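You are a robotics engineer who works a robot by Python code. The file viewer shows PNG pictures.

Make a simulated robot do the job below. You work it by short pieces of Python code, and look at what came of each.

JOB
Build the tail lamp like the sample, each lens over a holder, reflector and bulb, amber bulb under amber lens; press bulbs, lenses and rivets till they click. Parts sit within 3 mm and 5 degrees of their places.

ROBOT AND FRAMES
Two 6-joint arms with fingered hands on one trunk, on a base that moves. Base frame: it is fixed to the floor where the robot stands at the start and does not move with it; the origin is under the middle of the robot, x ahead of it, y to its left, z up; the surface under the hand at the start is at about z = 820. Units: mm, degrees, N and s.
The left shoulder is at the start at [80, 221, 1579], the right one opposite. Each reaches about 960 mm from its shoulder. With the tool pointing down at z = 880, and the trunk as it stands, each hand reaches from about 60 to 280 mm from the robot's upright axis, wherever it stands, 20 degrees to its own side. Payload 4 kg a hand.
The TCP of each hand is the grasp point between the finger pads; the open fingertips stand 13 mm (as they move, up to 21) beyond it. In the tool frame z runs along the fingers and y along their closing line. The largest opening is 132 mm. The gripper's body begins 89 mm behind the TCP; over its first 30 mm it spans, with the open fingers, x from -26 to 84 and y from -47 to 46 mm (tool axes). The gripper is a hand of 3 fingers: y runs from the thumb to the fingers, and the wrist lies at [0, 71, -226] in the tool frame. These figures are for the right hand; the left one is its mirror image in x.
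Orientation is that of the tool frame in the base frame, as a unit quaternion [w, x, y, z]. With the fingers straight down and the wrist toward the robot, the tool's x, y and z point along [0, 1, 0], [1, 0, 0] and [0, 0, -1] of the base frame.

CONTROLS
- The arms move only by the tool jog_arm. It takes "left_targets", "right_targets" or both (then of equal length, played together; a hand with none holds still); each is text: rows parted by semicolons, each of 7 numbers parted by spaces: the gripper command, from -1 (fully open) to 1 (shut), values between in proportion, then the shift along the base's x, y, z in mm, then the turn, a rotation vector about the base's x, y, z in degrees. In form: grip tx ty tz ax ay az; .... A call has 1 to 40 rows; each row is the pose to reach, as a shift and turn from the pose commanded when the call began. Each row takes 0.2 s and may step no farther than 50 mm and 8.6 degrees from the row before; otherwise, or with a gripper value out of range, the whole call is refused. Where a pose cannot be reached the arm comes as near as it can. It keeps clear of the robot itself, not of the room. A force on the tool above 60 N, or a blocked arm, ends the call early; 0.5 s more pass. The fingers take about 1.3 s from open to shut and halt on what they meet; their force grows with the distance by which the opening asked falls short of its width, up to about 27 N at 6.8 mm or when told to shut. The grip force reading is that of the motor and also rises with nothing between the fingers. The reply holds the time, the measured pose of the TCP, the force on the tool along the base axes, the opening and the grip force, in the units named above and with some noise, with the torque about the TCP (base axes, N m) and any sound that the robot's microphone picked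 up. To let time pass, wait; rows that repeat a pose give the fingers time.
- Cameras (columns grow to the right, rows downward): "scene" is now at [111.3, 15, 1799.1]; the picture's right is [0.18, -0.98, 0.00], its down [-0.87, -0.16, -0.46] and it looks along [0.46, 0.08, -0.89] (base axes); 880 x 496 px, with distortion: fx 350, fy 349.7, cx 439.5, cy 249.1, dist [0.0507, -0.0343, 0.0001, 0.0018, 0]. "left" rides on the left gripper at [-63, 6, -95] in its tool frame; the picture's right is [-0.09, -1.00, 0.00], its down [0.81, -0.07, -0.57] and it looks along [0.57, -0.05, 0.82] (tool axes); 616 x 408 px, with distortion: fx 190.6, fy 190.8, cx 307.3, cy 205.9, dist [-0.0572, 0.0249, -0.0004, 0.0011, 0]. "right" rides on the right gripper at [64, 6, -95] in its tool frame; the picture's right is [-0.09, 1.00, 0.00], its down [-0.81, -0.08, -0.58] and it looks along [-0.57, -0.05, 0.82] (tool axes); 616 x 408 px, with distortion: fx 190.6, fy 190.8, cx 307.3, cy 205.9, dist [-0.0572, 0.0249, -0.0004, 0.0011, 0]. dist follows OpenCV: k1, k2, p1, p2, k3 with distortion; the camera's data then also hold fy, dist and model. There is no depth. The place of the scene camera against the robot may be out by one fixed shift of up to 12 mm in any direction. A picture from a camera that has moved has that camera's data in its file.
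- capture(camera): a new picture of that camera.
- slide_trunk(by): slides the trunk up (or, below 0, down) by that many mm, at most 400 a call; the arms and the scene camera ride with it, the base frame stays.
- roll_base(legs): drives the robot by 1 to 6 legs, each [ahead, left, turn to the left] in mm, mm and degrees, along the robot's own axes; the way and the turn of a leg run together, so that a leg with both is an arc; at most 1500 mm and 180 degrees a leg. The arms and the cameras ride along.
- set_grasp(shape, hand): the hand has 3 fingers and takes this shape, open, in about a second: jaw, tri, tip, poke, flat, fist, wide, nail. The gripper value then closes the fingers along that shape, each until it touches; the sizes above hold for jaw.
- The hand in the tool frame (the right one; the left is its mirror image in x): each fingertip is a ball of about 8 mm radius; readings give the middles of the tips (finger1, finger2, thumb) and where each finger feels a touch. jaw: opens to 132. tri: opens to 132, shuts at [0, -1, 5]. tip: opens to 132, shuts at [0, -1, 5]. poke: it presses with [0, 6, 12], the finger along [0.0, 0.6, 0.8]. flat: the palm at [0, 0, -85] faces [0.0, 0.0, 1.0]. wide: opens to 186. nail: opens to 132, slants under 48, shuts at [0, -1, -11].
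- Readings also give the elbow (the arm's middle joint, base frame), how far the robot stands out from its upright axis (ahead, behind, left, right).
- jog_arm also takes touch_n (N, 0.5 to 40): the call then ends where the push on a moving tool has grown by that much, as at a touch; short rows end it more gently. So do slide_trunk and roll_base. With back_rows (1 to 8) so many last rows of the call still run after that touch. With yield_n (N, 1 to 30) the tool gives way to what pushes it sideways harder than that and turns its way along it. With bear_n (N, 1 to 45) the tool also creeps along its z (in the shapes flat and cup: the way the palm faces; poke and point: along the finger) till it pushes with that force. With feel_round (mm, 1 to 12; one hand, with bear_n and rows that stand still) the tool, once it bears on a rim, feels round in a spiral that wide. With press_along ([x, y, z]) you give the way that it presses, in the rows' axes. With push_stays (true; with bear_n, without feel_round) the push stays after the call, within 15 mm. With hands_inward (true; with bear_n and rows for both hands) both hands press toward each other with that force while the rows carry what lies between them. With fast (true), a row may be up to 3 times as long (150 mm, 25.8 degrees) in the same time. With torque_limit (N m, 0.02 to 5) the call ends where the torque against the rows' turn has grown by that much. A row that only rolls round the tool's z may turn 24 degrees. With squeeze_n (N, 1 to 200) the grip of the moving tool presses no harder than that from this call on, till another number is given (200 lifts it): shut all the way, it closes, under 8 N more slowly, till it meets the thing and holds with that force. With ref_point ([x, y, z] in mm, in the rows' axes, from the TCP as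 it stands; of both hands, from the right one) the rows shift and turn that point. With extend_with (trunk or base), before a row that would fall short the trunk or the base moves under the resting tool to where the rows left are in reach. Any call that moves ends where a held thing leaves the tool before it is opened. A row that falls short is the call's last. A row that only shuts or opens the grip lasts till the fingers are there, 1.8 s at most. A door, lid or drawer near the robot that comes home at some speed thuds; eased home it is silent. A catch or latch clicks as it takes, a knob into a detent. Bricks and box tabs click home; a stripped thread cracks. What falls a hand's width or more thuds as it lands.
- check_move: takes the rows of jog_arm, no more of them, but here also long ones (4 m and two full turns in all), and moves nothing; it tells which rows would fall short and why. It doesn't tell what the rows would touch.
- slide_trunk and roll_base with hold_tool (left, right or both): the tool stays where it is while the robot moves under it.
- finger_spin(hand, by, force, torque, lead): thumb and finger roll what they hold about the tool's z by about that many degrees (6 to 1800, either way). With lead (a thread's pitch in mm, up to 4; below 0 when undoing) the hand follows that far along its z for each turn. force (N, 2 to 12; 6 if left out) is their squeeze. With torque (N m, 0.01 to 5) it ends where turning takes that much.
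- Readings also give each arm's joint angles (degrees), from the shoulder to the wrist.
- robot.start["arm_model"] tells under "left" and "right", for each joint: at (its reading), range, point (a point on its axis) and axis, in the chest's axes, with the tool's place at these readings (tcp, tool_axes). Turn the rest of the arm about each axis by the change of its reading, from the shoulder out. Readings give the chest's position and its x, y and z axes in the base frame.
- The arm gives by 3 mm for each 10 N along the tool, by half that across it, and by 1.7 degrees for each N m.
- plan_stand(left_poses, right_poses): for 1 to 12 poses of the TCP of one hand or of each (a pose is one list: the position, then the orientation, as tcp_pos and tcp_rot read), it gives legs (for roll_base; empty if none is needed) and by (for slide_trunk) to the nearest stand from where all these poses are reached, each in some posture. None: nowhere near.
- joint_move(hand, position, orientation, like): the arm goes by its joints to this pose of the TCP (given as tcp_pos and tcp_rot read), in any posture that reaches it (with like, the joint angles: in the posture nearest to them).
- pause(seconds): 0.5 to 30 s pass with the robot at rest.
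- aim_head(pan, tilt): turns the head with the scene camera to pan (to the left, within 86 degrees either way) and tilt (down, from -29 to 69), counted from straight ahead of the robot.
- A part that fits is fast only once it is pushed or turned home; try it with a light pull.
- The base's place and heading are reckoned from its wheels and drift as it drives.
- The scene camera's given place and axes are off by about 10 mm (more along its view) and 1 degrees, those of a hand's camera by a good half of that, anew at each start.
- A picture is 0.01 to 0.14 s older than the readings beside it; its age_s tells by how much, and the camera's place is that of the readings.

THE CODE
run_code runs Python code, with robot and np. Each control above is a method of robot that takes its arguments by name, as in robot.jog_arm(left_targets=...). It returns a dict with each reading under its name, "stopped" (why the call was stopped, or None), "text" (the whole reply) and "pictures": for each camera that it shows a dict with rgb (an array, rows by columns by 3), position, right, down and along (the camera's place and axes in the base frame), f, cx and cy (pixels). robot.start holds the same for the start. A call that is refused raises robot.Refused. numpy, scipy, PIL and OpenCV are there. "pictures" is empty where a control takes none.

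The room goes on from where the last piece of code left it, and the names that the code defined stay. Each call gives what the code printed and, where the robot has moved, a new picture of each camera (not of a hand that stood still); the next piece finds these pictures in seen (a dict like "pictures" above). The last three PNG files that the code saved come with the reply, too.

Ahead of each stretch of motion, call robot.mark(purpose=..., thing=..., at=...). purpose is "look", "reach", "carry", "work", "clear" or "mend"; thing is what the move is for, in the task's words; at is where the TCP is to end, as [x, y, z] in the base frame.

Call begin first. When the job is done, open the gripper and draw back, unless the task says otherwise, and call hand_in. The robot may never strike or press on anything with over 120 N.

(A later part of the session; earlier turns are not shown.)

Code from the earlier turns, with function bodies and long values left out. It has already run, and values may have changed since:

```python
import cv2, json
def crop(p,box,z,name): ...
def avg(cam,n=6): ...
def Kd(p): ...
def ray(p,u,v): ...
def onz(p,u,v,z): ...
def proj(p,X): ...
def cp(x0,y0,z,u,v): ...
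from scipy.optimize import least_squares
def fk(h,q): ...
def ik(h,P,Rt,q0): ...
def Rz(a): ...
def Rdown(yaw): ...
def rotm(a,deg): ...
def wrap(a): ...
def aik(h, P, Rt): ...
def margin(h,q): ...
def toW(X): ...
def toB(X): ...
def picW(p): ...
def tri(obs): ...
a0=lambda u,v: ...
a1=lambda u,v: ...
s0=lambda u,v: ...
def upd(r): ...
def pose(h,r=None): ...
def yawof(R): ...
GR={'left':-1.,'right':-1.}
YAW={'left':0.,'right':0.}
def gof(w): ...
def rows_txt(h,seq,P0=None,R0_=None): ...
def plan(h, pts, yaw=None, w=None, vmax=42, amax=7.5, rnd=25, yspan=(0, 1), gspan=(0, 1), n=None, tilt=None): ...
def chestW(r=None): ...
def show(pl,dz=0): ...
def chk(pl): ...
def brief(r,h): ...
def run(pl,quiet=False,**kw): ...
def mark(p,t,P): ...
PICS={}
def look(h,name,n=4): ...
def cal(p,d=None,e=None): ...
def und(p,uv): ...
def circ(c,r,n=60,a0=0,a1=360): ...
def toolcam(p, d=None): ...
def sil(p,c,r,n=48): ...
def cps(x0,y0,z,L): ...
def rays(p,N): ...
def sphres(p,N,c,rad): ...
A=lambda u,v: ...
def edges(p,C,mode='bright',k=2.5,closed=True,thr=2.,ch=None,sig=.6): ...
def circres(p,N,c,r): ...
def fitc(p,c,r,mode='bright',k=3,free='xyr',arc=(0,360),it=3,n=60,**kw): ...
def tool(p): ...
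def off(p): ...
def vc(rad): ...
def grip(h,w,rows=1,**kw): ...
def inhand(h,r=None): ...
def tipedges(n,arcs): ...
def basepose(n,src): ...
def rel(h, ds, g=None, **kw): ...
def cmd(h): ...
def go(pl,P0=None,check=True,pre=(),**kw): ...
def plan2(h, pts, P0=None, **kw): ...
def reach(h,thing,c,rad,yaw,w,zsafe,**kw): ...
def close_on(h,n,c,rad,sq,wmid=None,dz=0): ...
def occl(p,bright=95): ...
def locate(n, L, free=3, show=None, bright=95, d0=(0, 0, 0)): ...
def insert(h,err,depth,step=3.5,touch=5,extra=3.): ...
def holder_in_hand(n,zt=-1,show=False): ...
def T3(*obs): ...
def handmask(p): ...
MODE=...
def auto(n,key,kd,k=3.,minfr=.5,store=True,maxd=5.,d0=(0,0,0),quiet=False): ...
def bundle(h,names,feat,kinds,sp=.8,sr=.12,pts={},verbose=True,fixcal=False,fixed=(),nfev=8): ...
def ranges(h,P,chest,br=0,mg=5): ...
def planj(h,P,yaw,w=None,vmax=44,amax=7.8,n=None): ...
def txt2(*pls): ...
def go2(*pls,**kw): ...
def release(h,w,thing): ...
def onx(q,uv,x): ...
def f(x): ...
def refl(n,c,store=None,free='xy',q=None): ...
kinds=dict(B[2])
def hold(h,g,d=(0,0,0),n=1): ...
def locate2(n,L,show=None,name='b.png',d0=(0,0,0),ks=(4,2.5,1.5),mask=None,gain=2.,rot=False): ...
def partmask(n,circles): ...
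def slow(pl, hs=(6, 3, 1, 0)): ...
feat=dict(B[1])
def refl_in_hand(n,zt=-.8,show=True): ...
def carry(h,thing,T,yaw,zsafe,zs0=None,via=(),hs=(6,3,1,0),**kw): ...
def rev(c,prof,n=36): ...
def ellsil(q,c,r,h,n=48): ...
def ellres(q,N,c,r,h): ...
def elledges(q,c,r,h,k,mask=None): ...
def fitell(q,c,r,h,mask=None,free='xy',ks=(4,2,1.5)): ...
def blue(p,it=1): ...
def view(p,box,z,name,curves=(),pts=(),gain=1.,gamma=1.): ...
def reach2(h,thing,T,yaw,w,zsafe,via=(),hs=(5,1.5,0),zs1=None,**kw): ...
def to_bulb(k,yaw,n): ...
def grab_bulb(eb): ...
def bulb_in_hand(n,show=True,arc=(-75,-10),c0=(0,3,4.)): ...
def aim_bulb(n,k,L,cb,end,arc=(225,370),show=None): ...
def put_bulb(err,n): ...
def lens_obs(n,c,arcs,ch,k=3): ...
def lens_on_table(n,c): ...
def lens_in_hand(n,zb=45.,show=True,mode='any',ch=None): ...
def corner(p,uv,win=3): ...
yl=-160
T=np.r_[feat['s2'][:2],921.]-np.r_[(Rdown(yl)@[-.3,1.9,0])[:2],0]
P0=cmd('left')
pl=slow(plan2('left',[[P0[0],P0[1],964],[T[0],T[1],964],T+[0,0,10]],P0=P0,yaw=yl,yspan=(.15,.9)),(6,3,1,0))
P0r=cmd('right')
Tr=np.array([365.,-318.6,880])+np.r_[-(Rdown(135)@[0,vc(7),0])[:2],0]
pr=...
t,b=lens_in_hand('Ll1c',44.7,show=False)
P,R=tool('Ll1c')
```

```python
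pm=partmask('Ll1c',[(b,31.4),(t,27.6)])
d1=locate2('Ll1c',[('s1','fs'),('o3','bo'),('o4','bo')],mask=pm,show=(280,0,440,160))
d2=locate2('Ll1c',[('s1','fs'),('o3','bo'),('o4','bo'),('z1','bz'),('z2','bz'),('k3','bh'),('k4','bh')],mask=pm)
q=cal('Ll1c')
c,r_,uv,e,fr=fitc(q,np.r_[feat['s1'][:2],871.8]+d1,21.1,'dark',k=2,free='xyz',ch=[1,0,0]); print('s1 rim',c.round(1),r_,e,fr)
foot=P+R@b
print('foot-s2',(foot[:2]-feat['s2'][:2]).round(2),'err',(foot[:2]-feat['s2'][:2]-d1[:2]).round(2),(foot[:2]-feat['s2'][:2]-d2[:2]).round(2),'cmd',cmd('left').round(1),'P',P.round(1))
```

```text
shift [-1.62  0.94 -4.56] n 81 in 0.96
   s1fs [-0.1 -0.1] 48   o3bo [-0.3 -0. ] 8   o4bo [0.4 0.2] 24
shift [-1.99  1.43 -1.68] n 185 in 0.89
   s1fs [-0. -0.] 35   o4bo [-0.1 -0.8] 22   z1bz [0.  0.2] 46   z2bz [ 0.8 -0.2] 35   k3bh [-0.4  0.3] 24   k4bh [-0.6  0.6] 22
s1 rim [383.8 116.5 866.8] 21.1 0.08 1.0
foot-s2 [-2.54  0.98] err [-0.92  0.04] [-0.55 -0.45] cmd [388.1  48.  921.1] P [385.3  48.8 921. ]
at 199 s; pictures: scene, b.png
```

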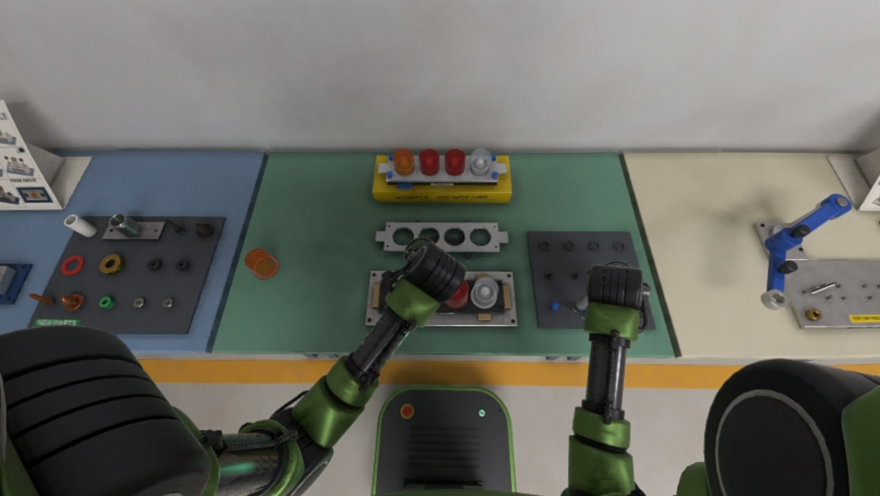

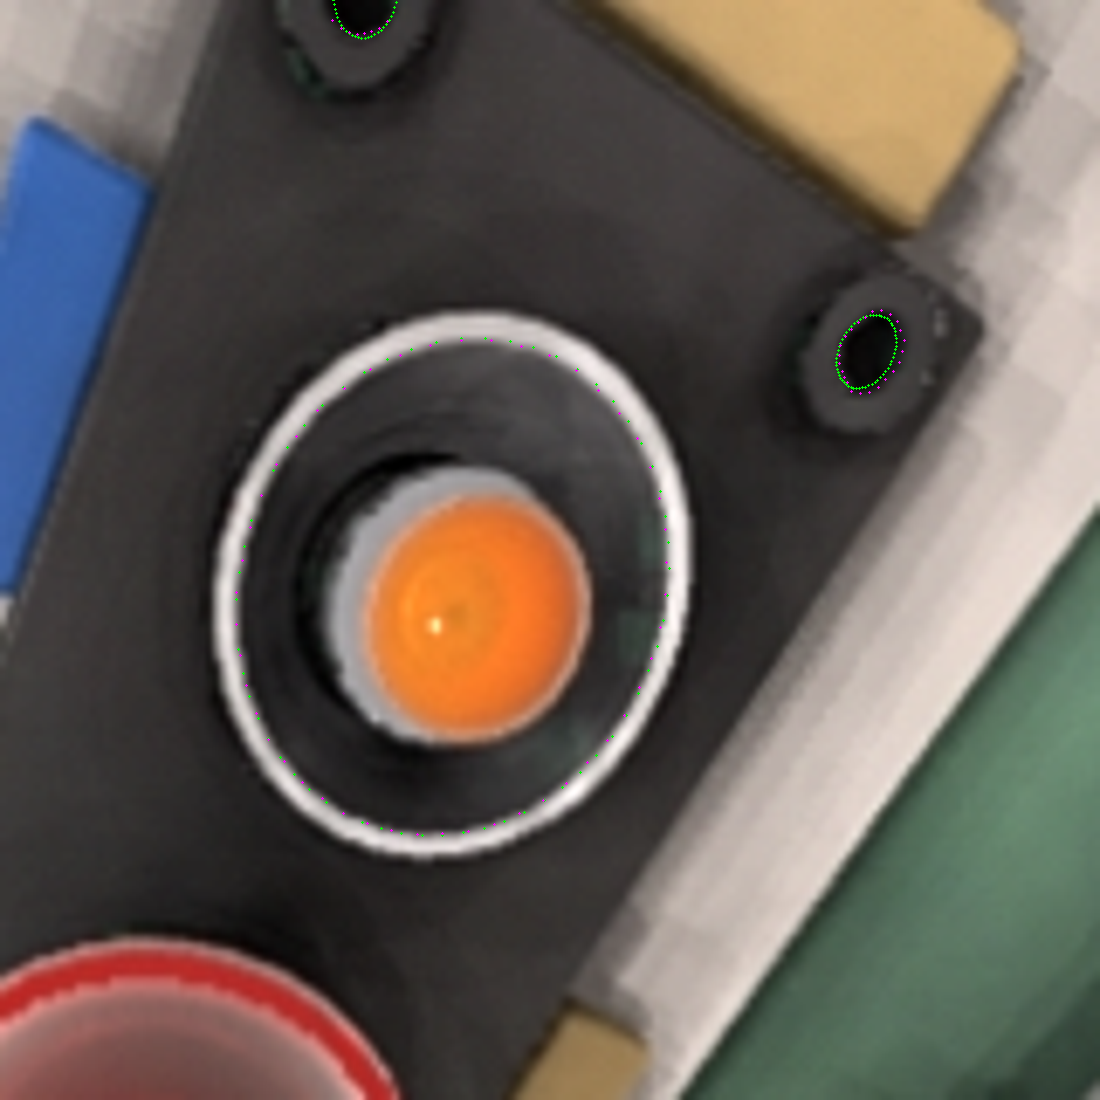

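```python
mark('work','red lens',[388.5,48,887])
r=insert('left',[-0.6,-0.2,5],29,touch=6,step=4.5)
if 'snap' in r['text']:
    r=rel('left',[[0,0,1.3]]*3)
```

```text
left t 201.5 P [389.1  48.  888.1] yaw -159.6 z [-0.004 -0.004 -1.   ] F [ 0.7  0.4 -0.5] w 48.4 gf 18.1 q [-39.2, -9.9, 0.0, 115.8, -33.5, -83.9, -123.6] chest 1433.3
  > left_touch: [[-10.4, 28.3, 4.8], [8.6, 25.8, 5.2], [-1.4, -24.6, 2.1]]
  > left joints allow a turn about the tool's z of: [40.0, -50.0]
  > heard: snap
  > stopped in row 9 (left hand): the force on the tool changed by as much as was asked; the commanded pose now lies on the row's line, as far along as the tool got
  STOPPED stopped in row 9 (left hand): the force on the tool changed by as much as was asked; the commanded pose now lies on the row's line, as far along as the tool got
left t 202.2 P [388.9  48.4 888.4] yaw -159.6 z [-0.004 -0.004 -1.   ] F [-0.5 -2.4 -3. ] w 48.2 gf 18.1 q [-39.1, -10.0, 0.0, 115.9, -33.6, -83.9, -123.6] chest 1433.3
  > left_mean force: [0.68, -1.88, -2.87]
  > left_touch: [[-10.5, 28.3, 5.5], [8.7, 26.4, 4.8], [-0.8, -25.5, 2.7]]
  > right_mean force: [0.29, -0.28, -0.25]
  > left joints allow a turn about the tool's z of: [40.0, -50.0]
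at 202 s; pictures: scene, left
```

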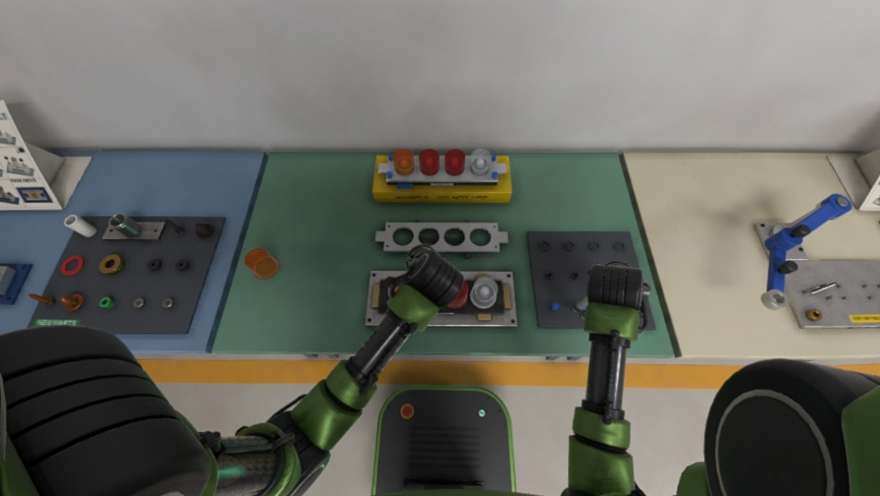

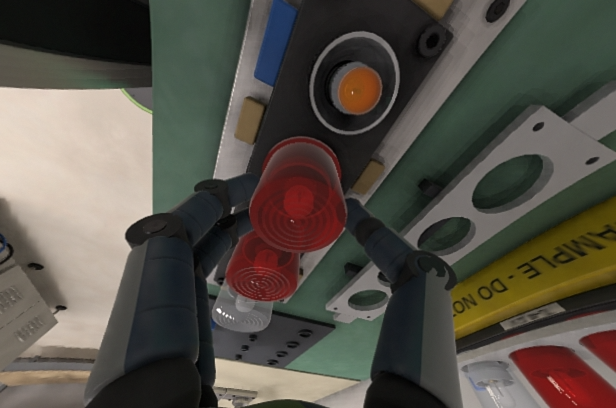

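```python
q=cal('Ll1b'); print(tool('Ll1b')[0], (tool('Ll1b')[0]+tool('Ll1b')[1]@[-0.56,1.87,44.72]).round(1))
print(feat.get('la'), [k for k in PICS])
c0=np.array([464,466,822.])
view(q,(400,0,616,130),5,'a.png',[circ(c0,31.3),circ(c0+[0,0,57],27.6)],gain=1.5)
print(ranges('left',[464,466,864],1432),ranges('left',[464,466,960],1432),ranges('left',[386,116,960],1432),ranges('left',[386,116,888],1432))
```

```text
[494.06492451 328.39010833 865.10152285] [492.8 327.1 820.4]
[464.5 466.5] ['A1', 'R1', 'R0', 'L1', 'L0', 'A2', 'A3', 'A4', 'A5', 'A6', 'B1', 'B2', 'B3', 'C1', 'C2', 'C3', 'D1', 'D2', 'D3', 'E0', 'E0r', 'E1', 'E1r', 'E2', 'E2r', 'F1', 'F1l', 'F2', 'F3', 'G1', 'G1r', 'G2', 'H1', 'H2', 'H3', 'H4', 'H5', 'I1', 'I1r', 'I2', 'I2r', 'I3r', 'I3', 'I4r', 'I4', 'I5', 'J1', 'J1l', 'J2', 'J3', 'K1', 'K2', 'K3', 'L1r', 'L2', 'L3', 'M1', 'M2', 'M3', 'N1r', 'N1', 'N2', 'N2r', 'N3', 'N4', 'O1r', 'O1', 'Ll1b', 'Ll1c', 'Rr2a']
[[-250, -160], [-135, -60]] [[-230, -160], [-135, -65]] [[-255, -230], [-165, -125]] [[-255, -210], [-185, -110]]
at 202 s; pictures: a.png
```

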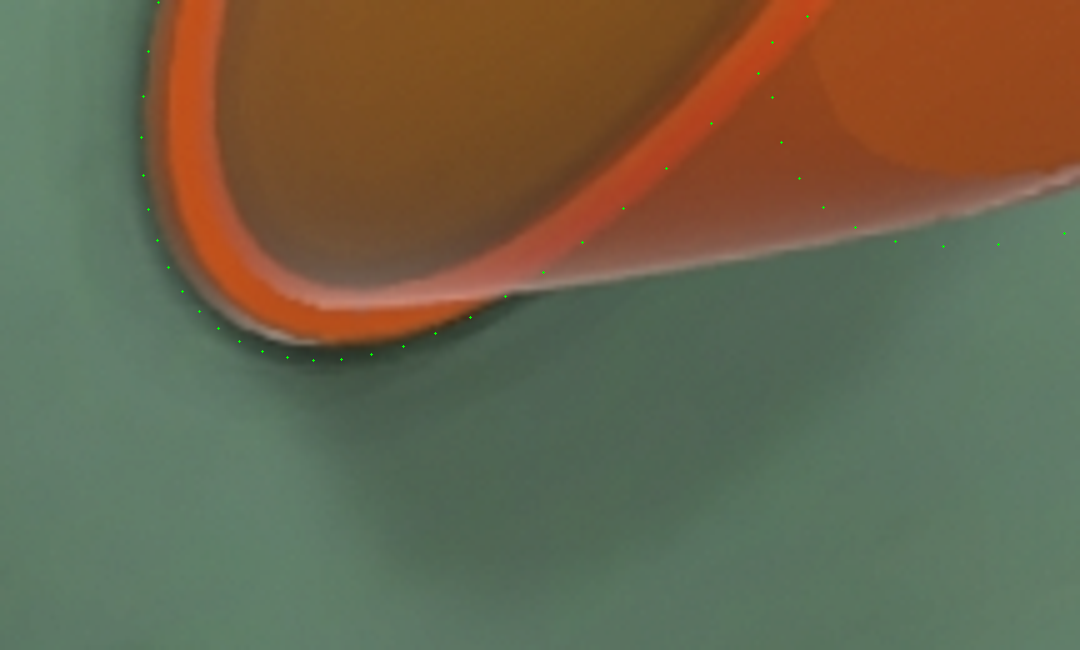

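```python
c,r_,uv,e,fr=fitc(q,[464,467,822.5],30.3,'bright',k=4,free='xy',ch=[1,0,0]); print('amber',c.round(1),r_,e,fr)
qr=cal('Rr2a'); Pr,Rr=tool('Rr2a'); print(Pr)
cs=[]
for k in ('r2','r3','r4'):
    c=np.r_[feat[k][:2],856.4]
    try:
        c,r_,uv,e,fr=fitc(qr,c,5.73,'bright',k=3,free='xy',ch=[1,1,0],n=40); print(k,c.round(1),e,fr,'tool',(Rr.T@(c-Pr)).round(2))
    except Exception as ex: print(k,ex)
    cs+=[circ(c,5.73,24),circ(c-[0,0,1.5],7,24),circ(c-[0,0,14],7,24)]
view(qr,(50,0,350,200),3.6,'a.png',cs,gain=1.7)
view(qr,(285,145,335,195),16,'b.png',cs,gain=1.7)
view(qr,(55,0,165,70),10,'c.png',cs,gain=2.2)
```

```text
amber [464.2 467.6 822.5] 30.3 0.26 0.38
[ 366.63721631 -320.69577841  879.87321569]
r2 [ 363.9 -319.7  856.4] 0.2 0.65 tool [ 1.26  2.7  23.46]
r3 [ 365.7 -384.1  856.4] 0.28 0.42 tool [ 45.19 -44.43  23.69]
r4 [ 365.9 -447.5  856.4] 0.16 0.45 tool [ 89.52 -89.65  23.91]
at 202 s; pictures: a.png, b.png, c.png
```

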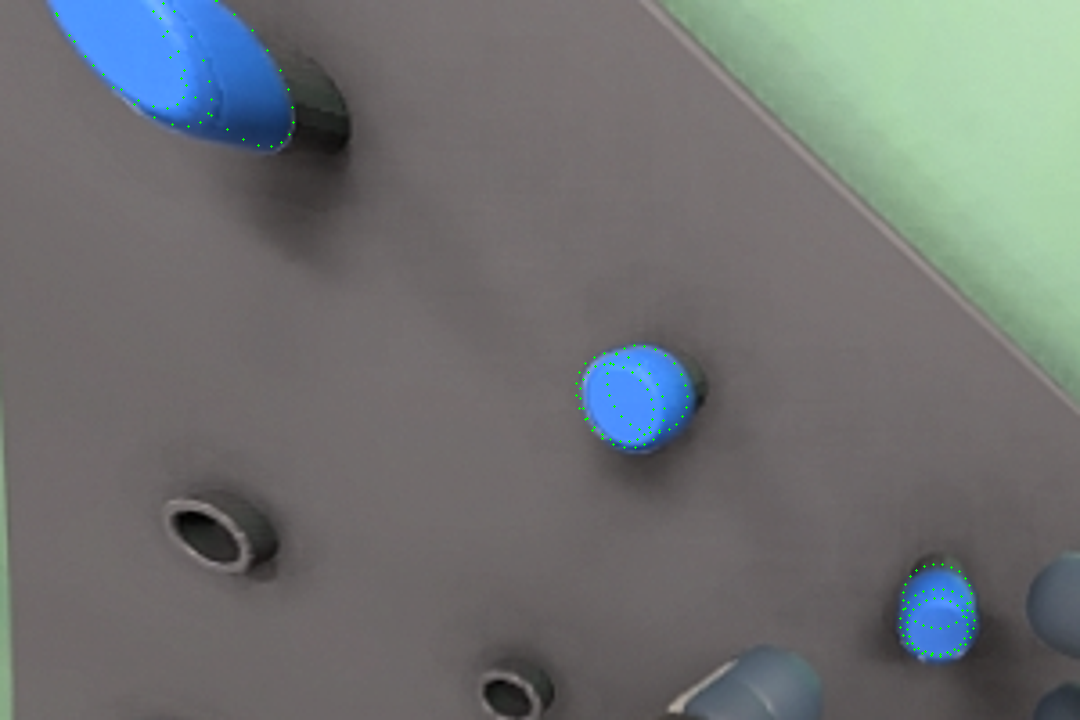

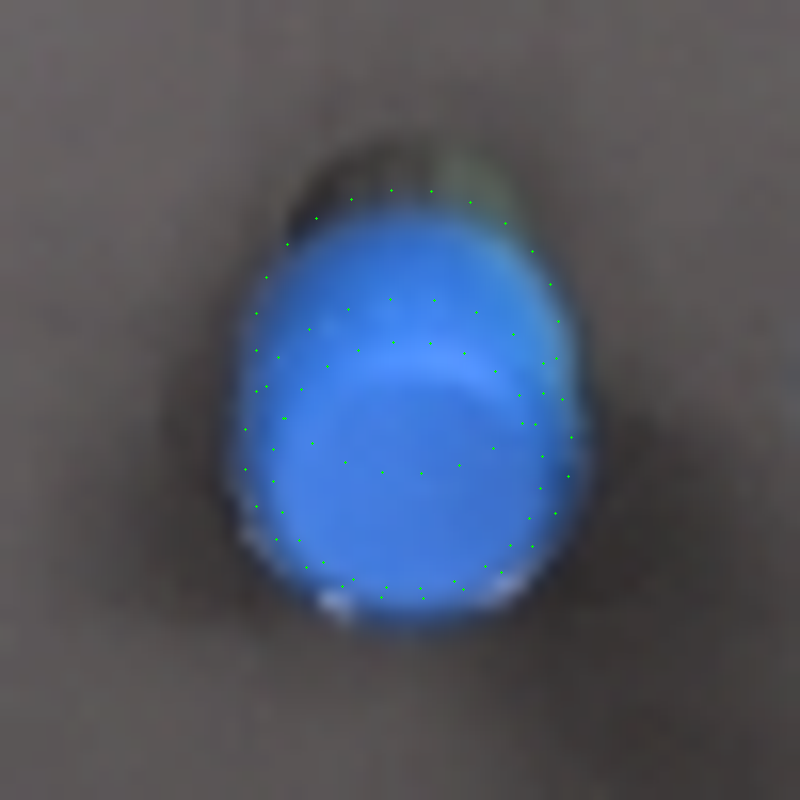

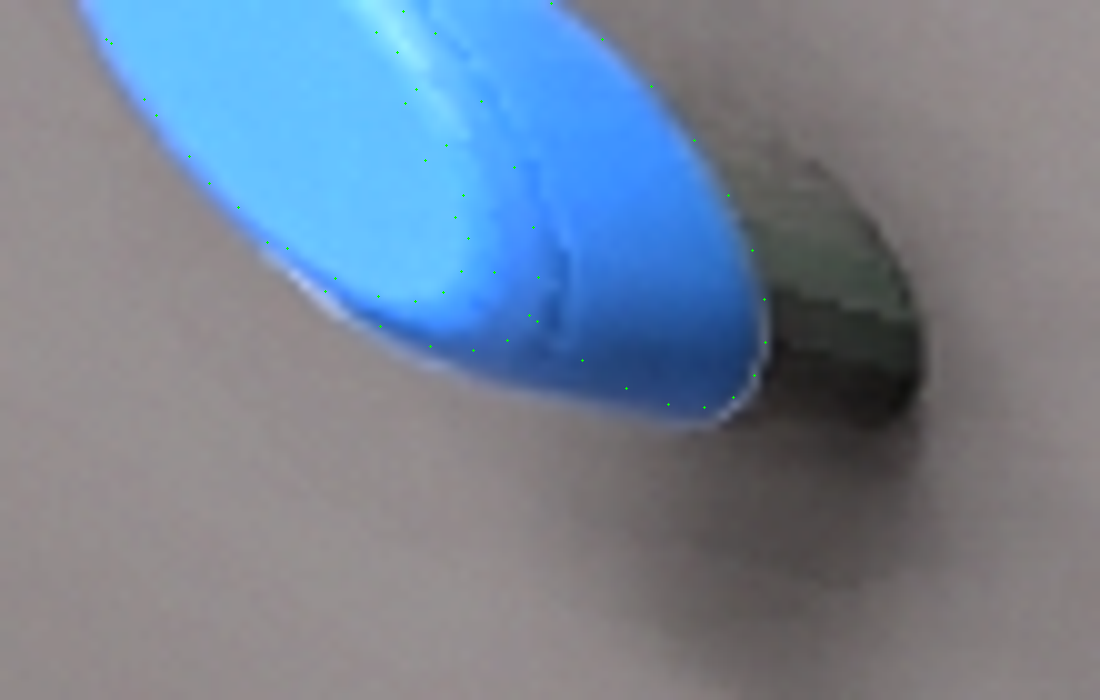

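```python
from scipy import ndimage as ndi
def blueness(q):
    im=q['rgb'].astype(float); return im[...,2]-im[...,0]
def headpts(c,r=7.5,h=14.,ax=(0,0,1.),n=40):
    # c: middle of the top; ax: unit axis from foot to top
    ax=np.array(ax,float); ax/=np.linalg.norm(ax); a=np.cross(ax,[0,1.,0]); a/=np.linalg.norm(a); b_=np.cross(ax,a)
    th=np.linspace(0,2*np.pi,n,endpoint=False); U=np.outer(np.cos(th),a)+np.outer(np.sin(th),b_)
    return np.concatenate([np.array(c)-ax*dz+U*rr for dz,rr in ((0,r-2.2),(.65,r-.65),(2.2,r),(h,r))])
def hull(q,P):
    uv=proj(q,P); return cv2.convexHull(uv.astype(np.float32))[:,0,:]
def blueedge(q,H,k=3.,minc=35):
    B=blueness(q); cen=H.mean(0); Hc=np.r_[H,H[:1]]; s=np.r_[0,np.cumsum(np.linalg.norm(np.diff(Hc,axis=0),axis=1))]
    ss=np.arange(0,s[-1],1.); C=np.c_[np.interp(ss,s,Hc[:,0]),np.interp(ss,s,Hc[:,1])]
    Tn=np.roll(C,-2,0)-np.roll(C,2,0); N=np.c_[Tn[:,1],-Tn[:,0]]; N/=np.linalg.norm(N,axis=1)[:,None]; N*=np.sign(((C-cen)*N).sum(1))[:,None]
    ts=np.arange(-k-1.5,k+1.6,.25); out=[]
    for p,n_ in zip(C,N):
        X=p+np.outer(ts,n_)
        if X.min()<1 or X[:,0].max()>614 or X[:,1].max()>406: continue
        v=ndi.map_coordinates(B,[X[:,1],X[:,0]],order=1); g=-ndi.gaussian_filter1d(v,2.5,order=1); i=np.argmax(g[6:-6])+6
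        if v[max(i-8,0)]-v[min(i+8,len(v)-1)]<minc: continue
        den=g[i-1]-2*g[i]+g[i+1]; off=0 if den>=0 else np.clip(.5*(g[i-1]-g[i+1])/den,-1,1)
        out.append(p+n_*(ts[i]+.25*off))
    return np.array(out)
def hullres(H,uv):
    H=H.reshape(-1,1,2).astype(np.float32); return np.array([cv2.pointPolygonTest(H,(float(a),float(b_)),True) for a,b_ in uv])
cs=[np.array([363.9,-319.7,856.4]),np.array([365.7,-384.1,856.4]),np.array([365.9,-447.5,856.4])]
x=np.r_[cs[0][:2],cs[1][:2],cs[2][:2],856.4,7.5,14.]
for it in range(3):
    E=[blueedge(qr,hull(qr,headpts([x[2*i],x[2*i+1],x[6]],x[7],x[8])),3 if it==0 else 1.5) for i in range(3)]
    o=least_squares(lambda x:np.r_[np.concatenate([hullres(hull(qr,headpts([x[2*i],x[2*i+1],x[6]],x[7],x[8])),E[i]) for i in range(3)]),(x[6]-856.4)*2],x,loss='cauchy',f_scale=.4,diff_step=None,x_scale=1,jac=lambda x:np.stack([(f_(x+.05*e)-f_(x-.05*e))/.1 for e in np.eye(9)],1)) if (f_:=lambda x:np.r_[np.concatenate([hullres(hull(qr,headpts([x[2*i],x[2*i+1],x[6]],x[7],x[8])),E[i]) for i in range(3)]),(x[6]-856.4)*2]) else None
    x=o.x; print(x.round(2),np.std(o.fun).round(2),[len(e) for e in E])
print('r2 in tool',(Rr.T@(np.r_[x[:2],x[6]]-Pr)).round(2), 'cmd',cmd('right').round(1))
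view(qr,(50,0,350,200),3.6,'a.png',[headpts([x[2*i],x[2*i+1],x[6]],x[7],x[8]) for i in range(3)],E,gain=1.7)
```

```text
[ 364.61 -319.1   365.26 -383.3   366.15 -447.27  856.4     7.15   13.09] 0.28 [78, 97, 105]
[ 364.61 -319.1   365.26 -383.31  366.12 -447.3   856.41    7.16   13.1 ] 0.29 [74, 93, 106]
[ 364.61 -319.11  365.26 -383.3   366.14 -447.27  856.41    7.16   13.08] 0.28 [74, 93, 108]
r2 in tool [ 0.34  2.68 23.45] cmd [ 366.3 -320.6  880. ]
at 202 s; pictures: scene, a.png
```

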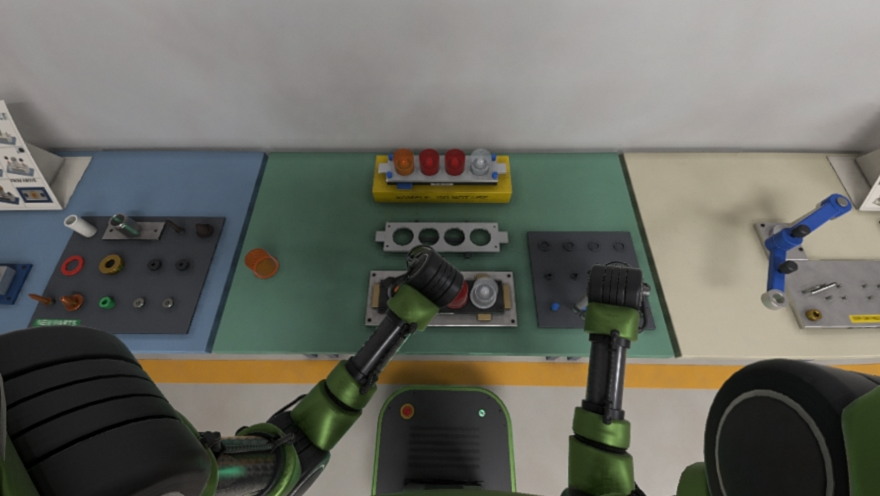

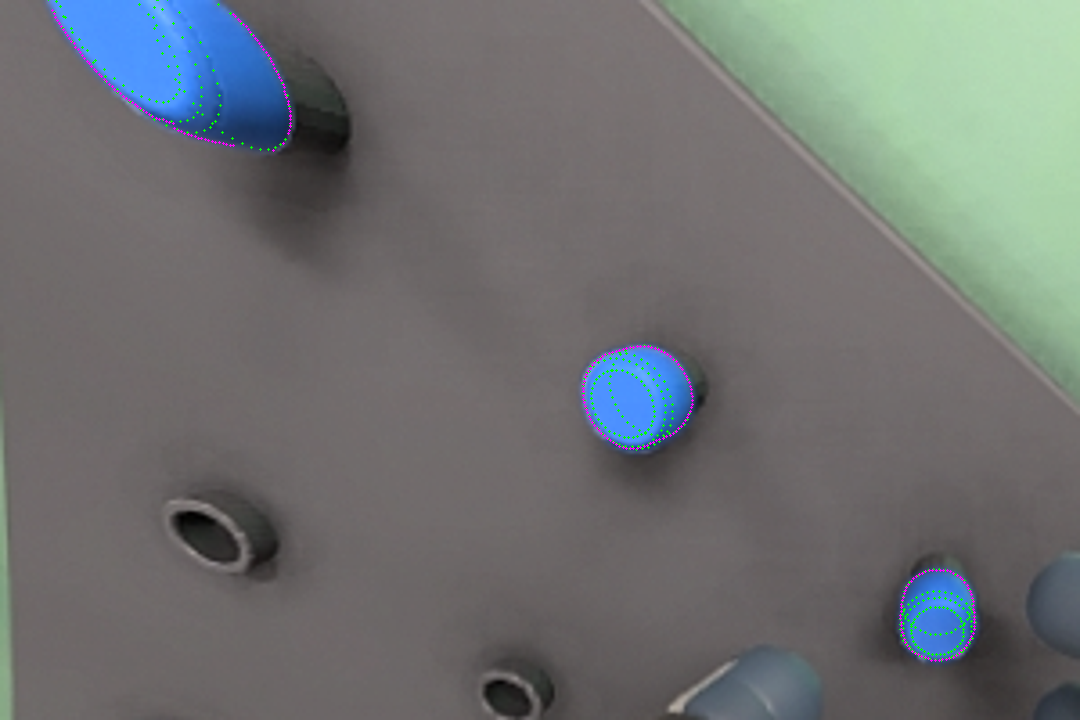

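```python
feat['r2']=np.array([364.7,-319.0]); feat['r3']=np.array([365.3,-383.2]); feat['r4']=np.array([366.1,-447.2])
release('left',72,'red lens')
yl=-120; T=np.r_[464.5,467.5,864.]-np.r_[(Rdown(yl)@[0,2,0])[:2],0]
P0=cmd('left')
pl=slow(plan2('left',[[P0[0],P0[1],940],[T[0],T[1],925],T+[0,0,9]],P0=P0,yaw=yl,w=80,yspan=(.1,.85),gspan=(.1,.7)),(5,1.5,0))
N=len(pl['seq'])
Rr_=pose('right')[1]; zs=np.r_[np.zeros(N-5),[-6,-13,-18.5,-21.5,-22.4]]
pr=dict(h='right',seq=[(GR['right'],np.array([0,0,z]),Rr_) for z in zs],yaw=YAW['right'],g=GR['right'],P0=np.zeros(3))
for a in pl['seq']: print(a[1].round(0),round(yawof(a[2])))
mark('reach','amber lens',T)
r=go2(pl,pr)
look('left','La0'); look('right','Rr2b')
e=lens_on_table('La0',[464.5,467.5])
def rivet_fit(n,c0,r=7.16,h=13.1,zfix=True,frame='tool',show='b.png'):
    q=toolcam(n) if frame=='tool' else cal(n); ax=(0,0,-1.) if frame=='tool' else (0,0,1.); x=np.array(c0,float)
    for it in range(3):
        E=blueedge(q,hull(q,headpts(x,r,h,ax)),4 if it==0 else 1.5)
        f_=lambda x_:np.r_[hullres(hull(q,headpts(x_,r,h,ax)),E),(x_[2]-c0[2])*(3 if zfix else .05)]
        o=least_squares(f_,x,loss='cauchy',f_scale=.4,jac=lambda x_:np.stack([(f_(x_+.05*e)-f_(x_-.05*e))/.1 for e in np.eye(3)],1)); x=o.x
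    print(n,'rivet top',x.round(2),'sd',np.std(o.fun).round(2),len(E))
    if show:
        u,v=proj(q,x[None])[0]; view(q,(int(u)-45,int(v)-50,int(u)+45,int(v)+40),10,show,[headpts(x,r,h,ax,20)],[E],gain=1.7)
    return x
x=rivet_fit('Rr2b',[0.3,2.7,1.0])
```

```text
left t 203.4 P [388.1  46.9 889.5] yaw -159.7 z [ 0.001 -0.004 -1.   ] F [ 0.1 -0.2 -0.4] w 70.4 gf 0.2 q [-39.2, -10.0, 0.0, 116.1, -33.7, -83.9, -123.6] chest 1433.4
  > left_mean force: [0.11, -0.58, -1.18]
  > right_mean force: [0.06, 0.13, 0.12]
  > left joints allow a turn about the tool's z of: [40.0, -50.0]
[388.  48. 906.] -160
[390.  59. 934.] -160
[398. 100. 938.] -155
[405. 141. 937.] -151
[413. 182. 935.] -147
[420. 223. 934.] -142
[428. 264. 932.] -138
[435. 305. 931.] -134
[443. 345. 929.] -129
[450. 386. 928.] -125
[458. 427. 926.] -121
[465. 465. 914.] -120
[466. 469. 887.] -120
[466. 469. 873.] -120
[466. 469. 869.] -120
[466. 469. 866.] -120
[466. 469. 864.] -120
left t 207.7 P [466.  469.1 865. ] yaw -120.0 z [ 0.  0. -1.] F [-0.4 -0.5 -0.7] w 78.4 gf 0.0 q [27.9, 2.6, 0.0, 98.8, -21.7, -67.4, -145.8] chest 1431.8
  > left joints allow a turn about the tool's z of: [20.0, -80.0]
  > right joints allow a turn about the tool's z of: [70.0, -10.0]
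right t 207.7 P [ 366.9 -320.2  859.7] yaw 134.7 z [ 0.003 -0.004 -1.   ] F [-0.4 -0.1  1.1] w 33.3 gf 0.1 q [11.8, -21.8, 0.0, 120.4, -23.2, -65.3, -142.9] chest 1431.8
  > left joints allow a turn about the tool's z of: [20.0, -80.0]
  > right joints allow a turn about the tool's z of: [70.0, -10.0]
La0 [463.1 468.4 822. ] 0.95 60 in tool [-0.53  4.16 41.06]
Rr2b rivet top [0.75 2.18 2.04] sd 0.35 87
at 208 s; pictures: scene, right, left, La0.png, b.png
```

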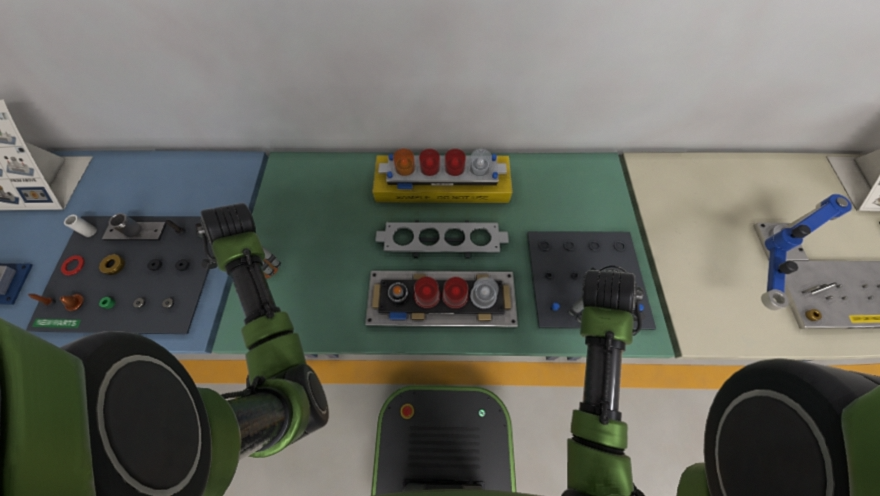

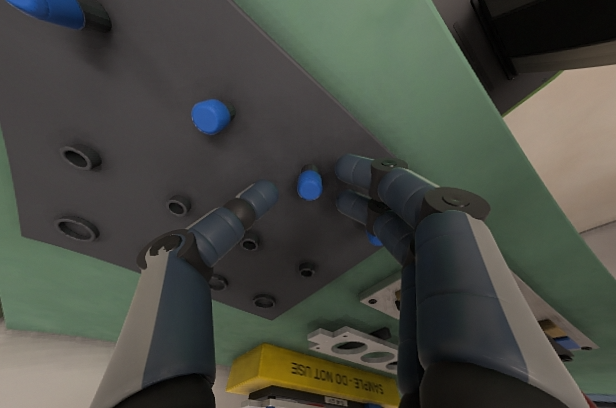

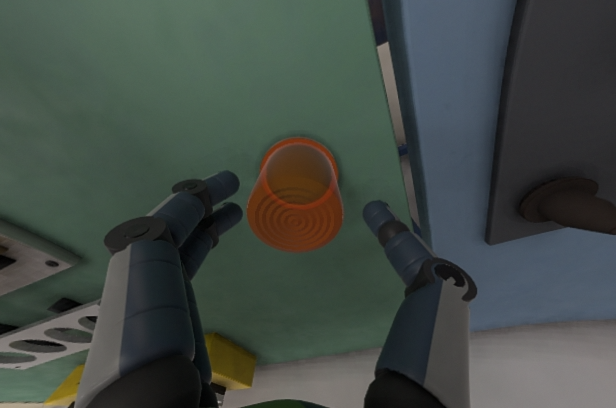

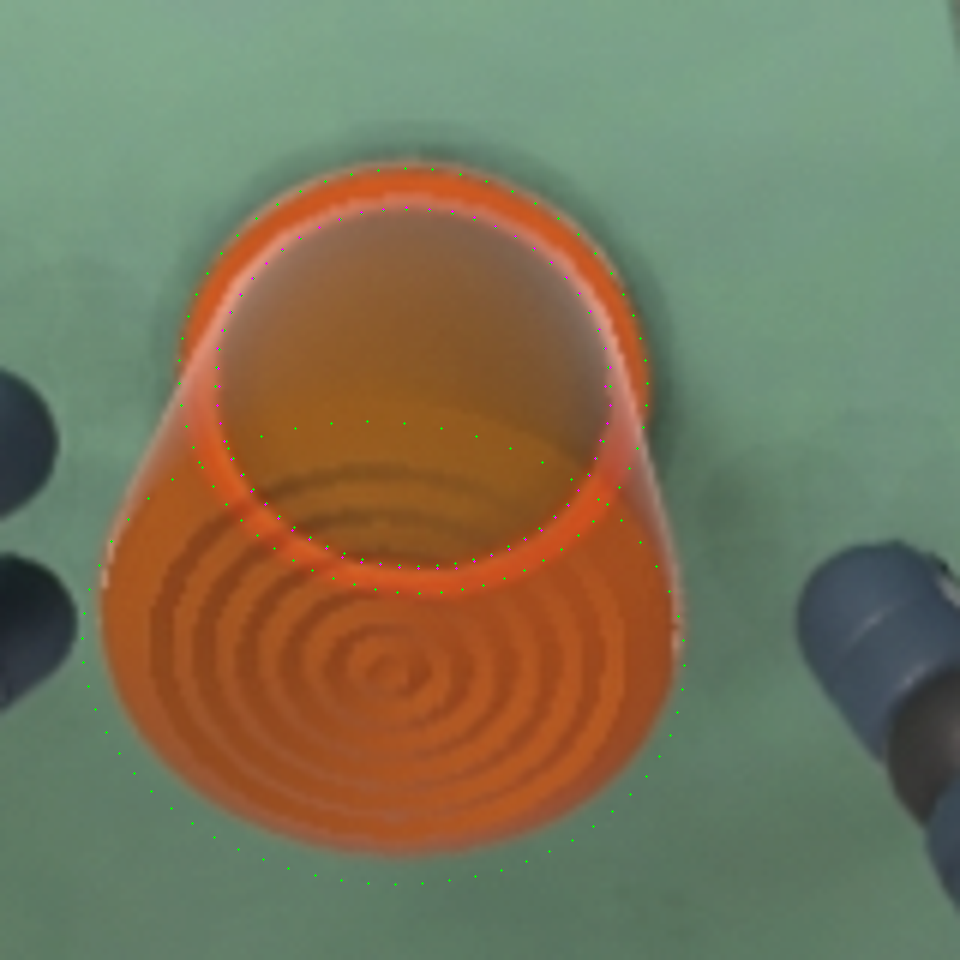

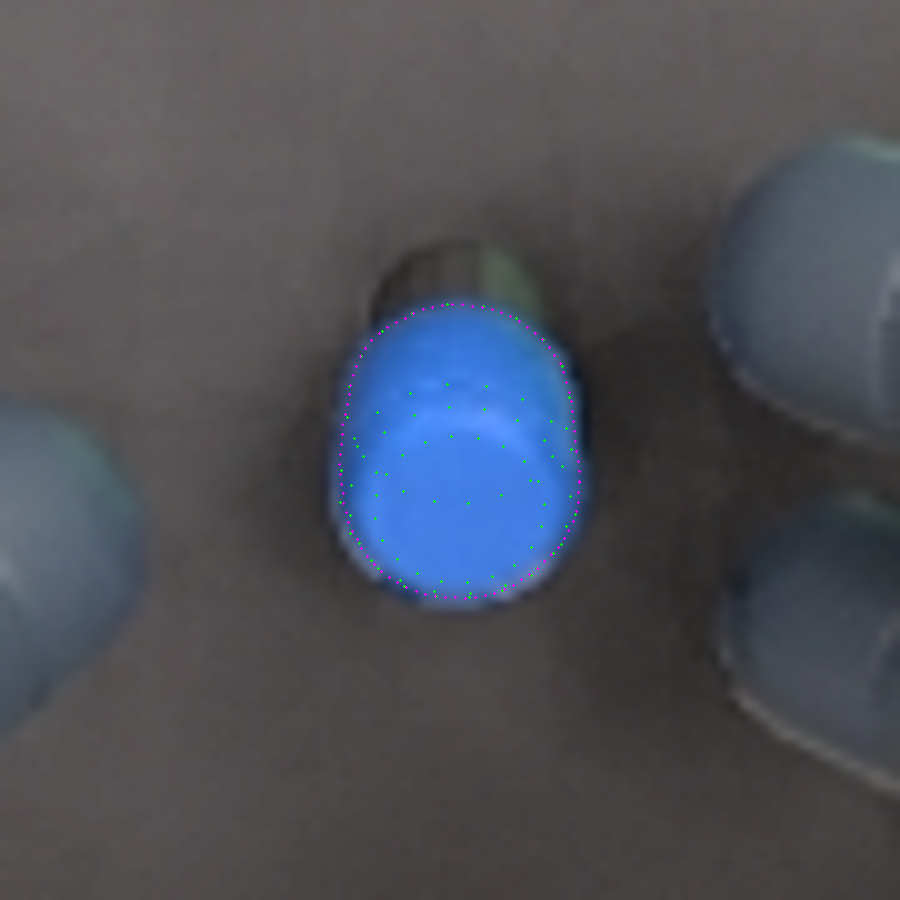

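```python
mark('reach','amber lens',pose('left')[0])
dl=pose('left')[1]@np.array([1.4,2.2,0]); dl[2]=0
dr=pose('right')[1]@np.array([0.4,-0.3,0]); dr[2]=-0.8
r=go2(hold('right',[gof(24),gof(18),1.],dr),hold('left',[gof(70),gof(66),1.],dl),squeeze_n=16)
print(r['right_fingertips'])
look('left','La1'); look('right','Rr2c')
t,b=lens_in_hand('La1',44.7)
x=rivet_fit('Rr2c',[0.3,2.7,1.0])
```

```text
right t 210.7 P [ 367.2 -319.8  857. ] yaw 134.7 z [ 0.003 -0.004 -1.   ] F [-0.7  0.5  0. ] w 5.8 gf 11.1 q [11.9, -21.7, 0.0, 120.1, -23.2, -65.0, -142.9] chest 1431.8
  > left_mean force: [0.08, 0.02, -0.07]
  > left_touch: [[-11.1, 28.1, 5.4], [8.6, 25.1, 4.7], [-0.6, -26.0, 3.1]]
  > right_mean force: [-0.02, 0.09, 0.26]
  > right_touch: [[6.9, 8.2, 4.9], [-7.6, 6.7, 4.7], [0.9, -2.6, 4.1]]
  > left joints allow a turn about the tool's z of: [20.0, -80.0]
  > right joints allow a turn about the tool's z of: [70.0, -10.0]
left t 210.7 P [465.  466.1 863.9] yaw -120.0 z [ 0.  0. -1.] F [-0.3 -0.4  1. ] w 48.1 gf 15.6 q [27.5, 2.4, 0.0, 99.0, -22.0, -67.5, -145.4] chest 1431.8
  > left_mean force: [0.08, 0.02, -0.07]
  > left_touch: [[-11.1, 28.1, 5.4], [8.6, 25.1, 4.7], [-0.6, -26.0, 3.1]]
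  > right_mean force: [-0.02, 0.09, 0.26]
  > right_touch: [[6.9, 8.2, 4.9], [-7.6, 6.7, 4.7], [0.9, -2.6, 4.1]]
  > left joints allow a turn about the tool's z of: [20.0, -80.0]
  > right joints allow a turn about the tool's z of: [70.0, -10.0]
[[12.5, 10.9, 4.9], [-12.3, 8.2, 5.0], [-0.5, -10.5, 2.9]]
La1 foot [-0.37  0.51 44.67] 0.28 0.75 top [  0.15   1.04 -11.83] 0.1 1.0
Rr2c rivet top [0.64 3.81 0.97] sd 0.85 62
at 211 s; pictures: scene, right, left, a.png, b.png
```

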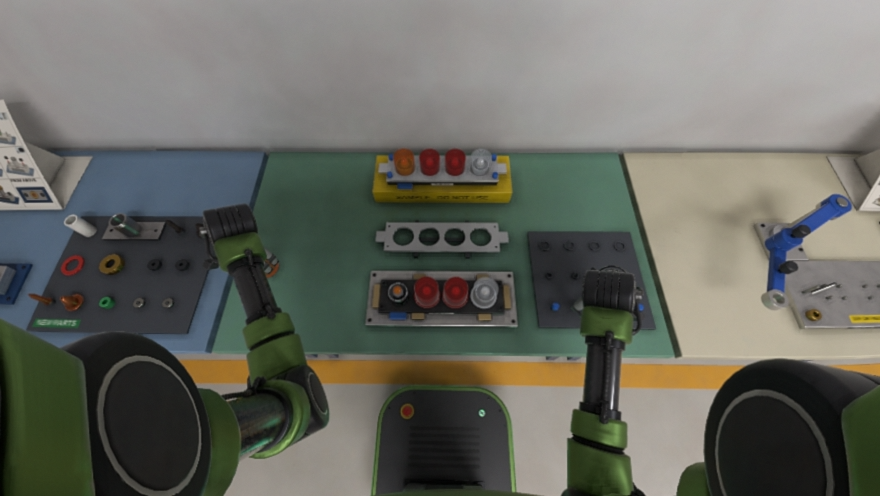

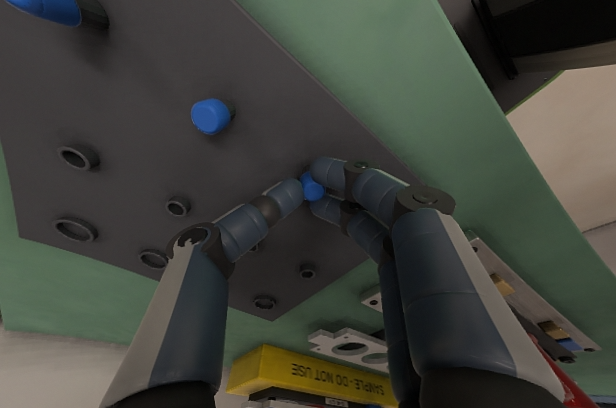

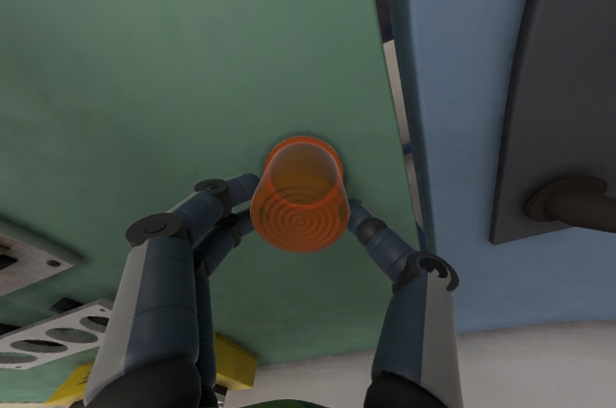

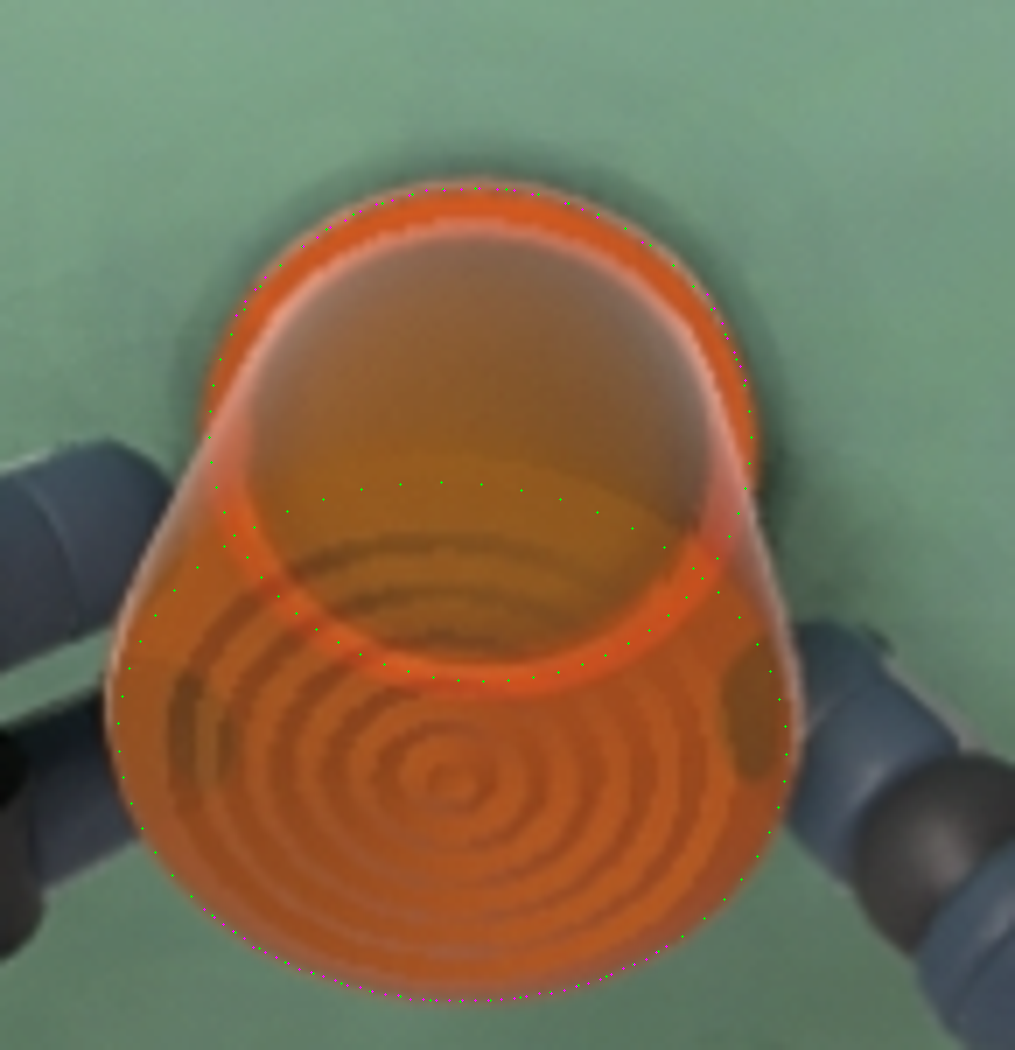

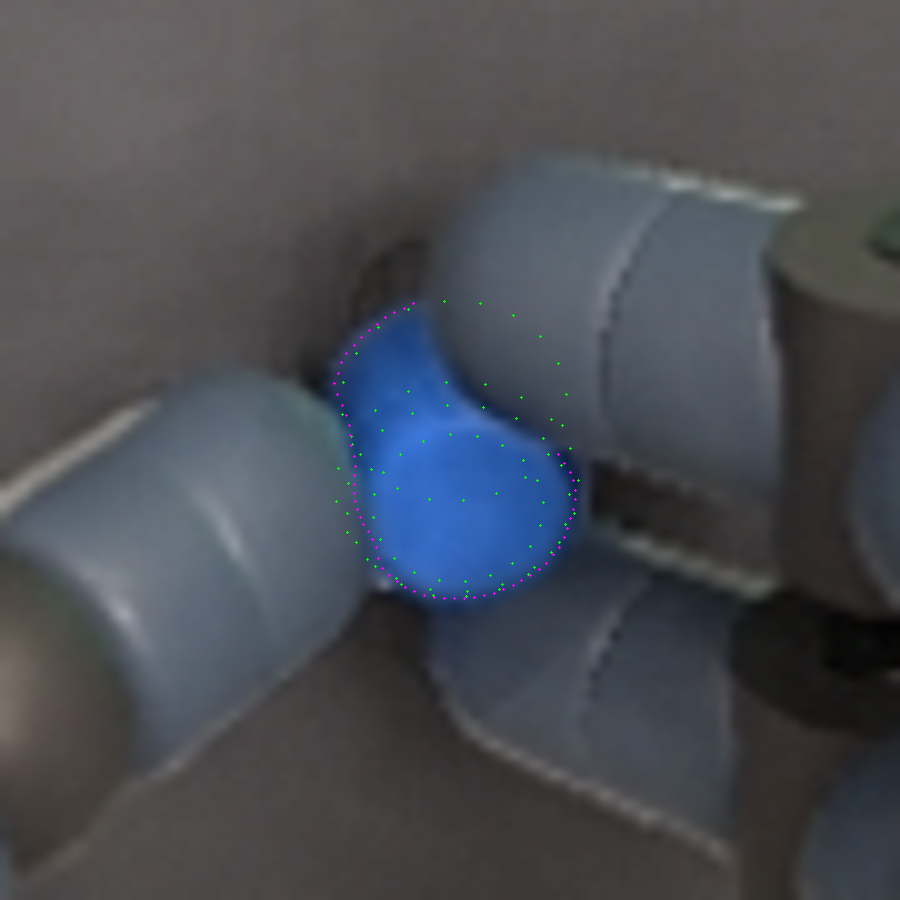

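```python
print(ranges('right',[340,-225,925],1432),ranges('right',[358,-126,890],1432))
yl=-150; T=np.r_[feat['s1'][:2],921.]-np.r_[(Rdown(yl)@[-.5,.7,0])[:2],0]
P0=cmd('left')
pl=slow(plan2('left',[[P0[0],P0[1],925],[T[0]+8,T[1]+40,960],[T[0],T[1],960],T+[0,0,10]],P0=P0,yaw=yl,yspan=(.15,.9)),(6,3,1,0))
P0r=cmd('right'); Tr=np.array([340.,-225,925])
pr=plan2('right',[[P0r[0],P0r[1],P0r[2]+50],Tr],P0=P0r,yaw=158,yspan=(.3,1),n=10,rnd=18)
for a in pl['seq']: print(a[1].round(0),round(yawof(a[2])))
for a in pr['seq']: print(a[1].round(0),round(yawof(a[2])))
mark('carry','amber lens',T)
r=go2(pl,pr)
look('left','La2'); look('right','Rr2d')
t,b=lens_in_hand('La2',44.7)
x=rivet_fit('Rr2d',[0.3,3.7,1.0])
```

```text
[[100, 125]] [[115, 185]]
[465. 467. 880.] -120
[465. 465. 910.] -120
[458. 433. 929.] -122
[449. 395. 933.] -125
[440. 358. 937.] -129
[432. 320. 941.] -133
[423. 282. 946.] -136
[415. 245. 950.] -140
[406. 207. 954.] -143
[397. 169. 958.] -147
[389. 132. 960.] -150
[386. 116. 944.] -150
[386. 116. 931.] -150
[386. 116. 927.] -150
[386. 116. 924.] -150
[386. 116. 922.] -150
[386. 116. 921.] -150
[ 366. -321.  864.] 135
[ 366. -321.  878.] 135
[ 366. -320.  895.] 135
[ 362. -308.  908.] 138
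[ 358. -292.  912.] 142
[ 353. -275.  916.] 146
[ 349. -258.  919.] 150
[ 344. -242.  922.] 154
[ 341. -231.  924.] 157
[ 340. -225.  925.] 158
left t 214.4 P [385.5 115.6 920.1] yaw -149.9 z [-0.002  0.001 -1.   ] F [-0.4 -0.5  0. ] w 48.1 gf 16.3 q [-30.0, -13.3, 0.0, 124.4, -33.9, -88.6, -126.2] chest 1433.0
  > left_touch: [[-12.1, 27.6, 5.4], [9.7, 25.3, 5.2], [-0.1, -25.3, 3.1]]
  > right_touch: [[7.4, 7.0, 2.9], [-7.2, 6.1, 4.6], [1.3, -3.2, 4.0]]
  > left joints allow a turn about the tool's z of: [40.0, -40.0]
  > right joints allow a turn about the tool's z of: [60.0, -10.0]
right t 214.4 P [ 339.  -225.6  924.9] yaw 157.8 z [ 0.003 -0.003 -1.   ] F [-0.9  0.8 -1. ] w 5.8 gf 10.6 q [-6.5, -28.2, 0.0, 135.5, -19.1, -71.7, -151.1] chest 1433.0
  > left_touch: [[-12.1, 27.6, 5.4], [9.7, 25.3, 5.2], [-0.1, -25.3, 3.1]]
  > right_touch: [[7.4, 7.0, 2.9], [-7.2, 6.1, 4.6], [1.3, -3.2, 4.0]]
  > left joints allow a turn about the tool's z of: [40.0, -40.0]
  > right joints allow a turn about the tool's z of: [60.0, -10.0]
La2 foot [-1.29  0.62 44.89] 0.1 1.0 top [  0.55   0.88 -11.61] 0.15 0.95
Rr2d rivet top [0.42 3.4  0.94] sd 0.57 49
at 214 s; pictures: scene, right, left, a.png, b.png
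```

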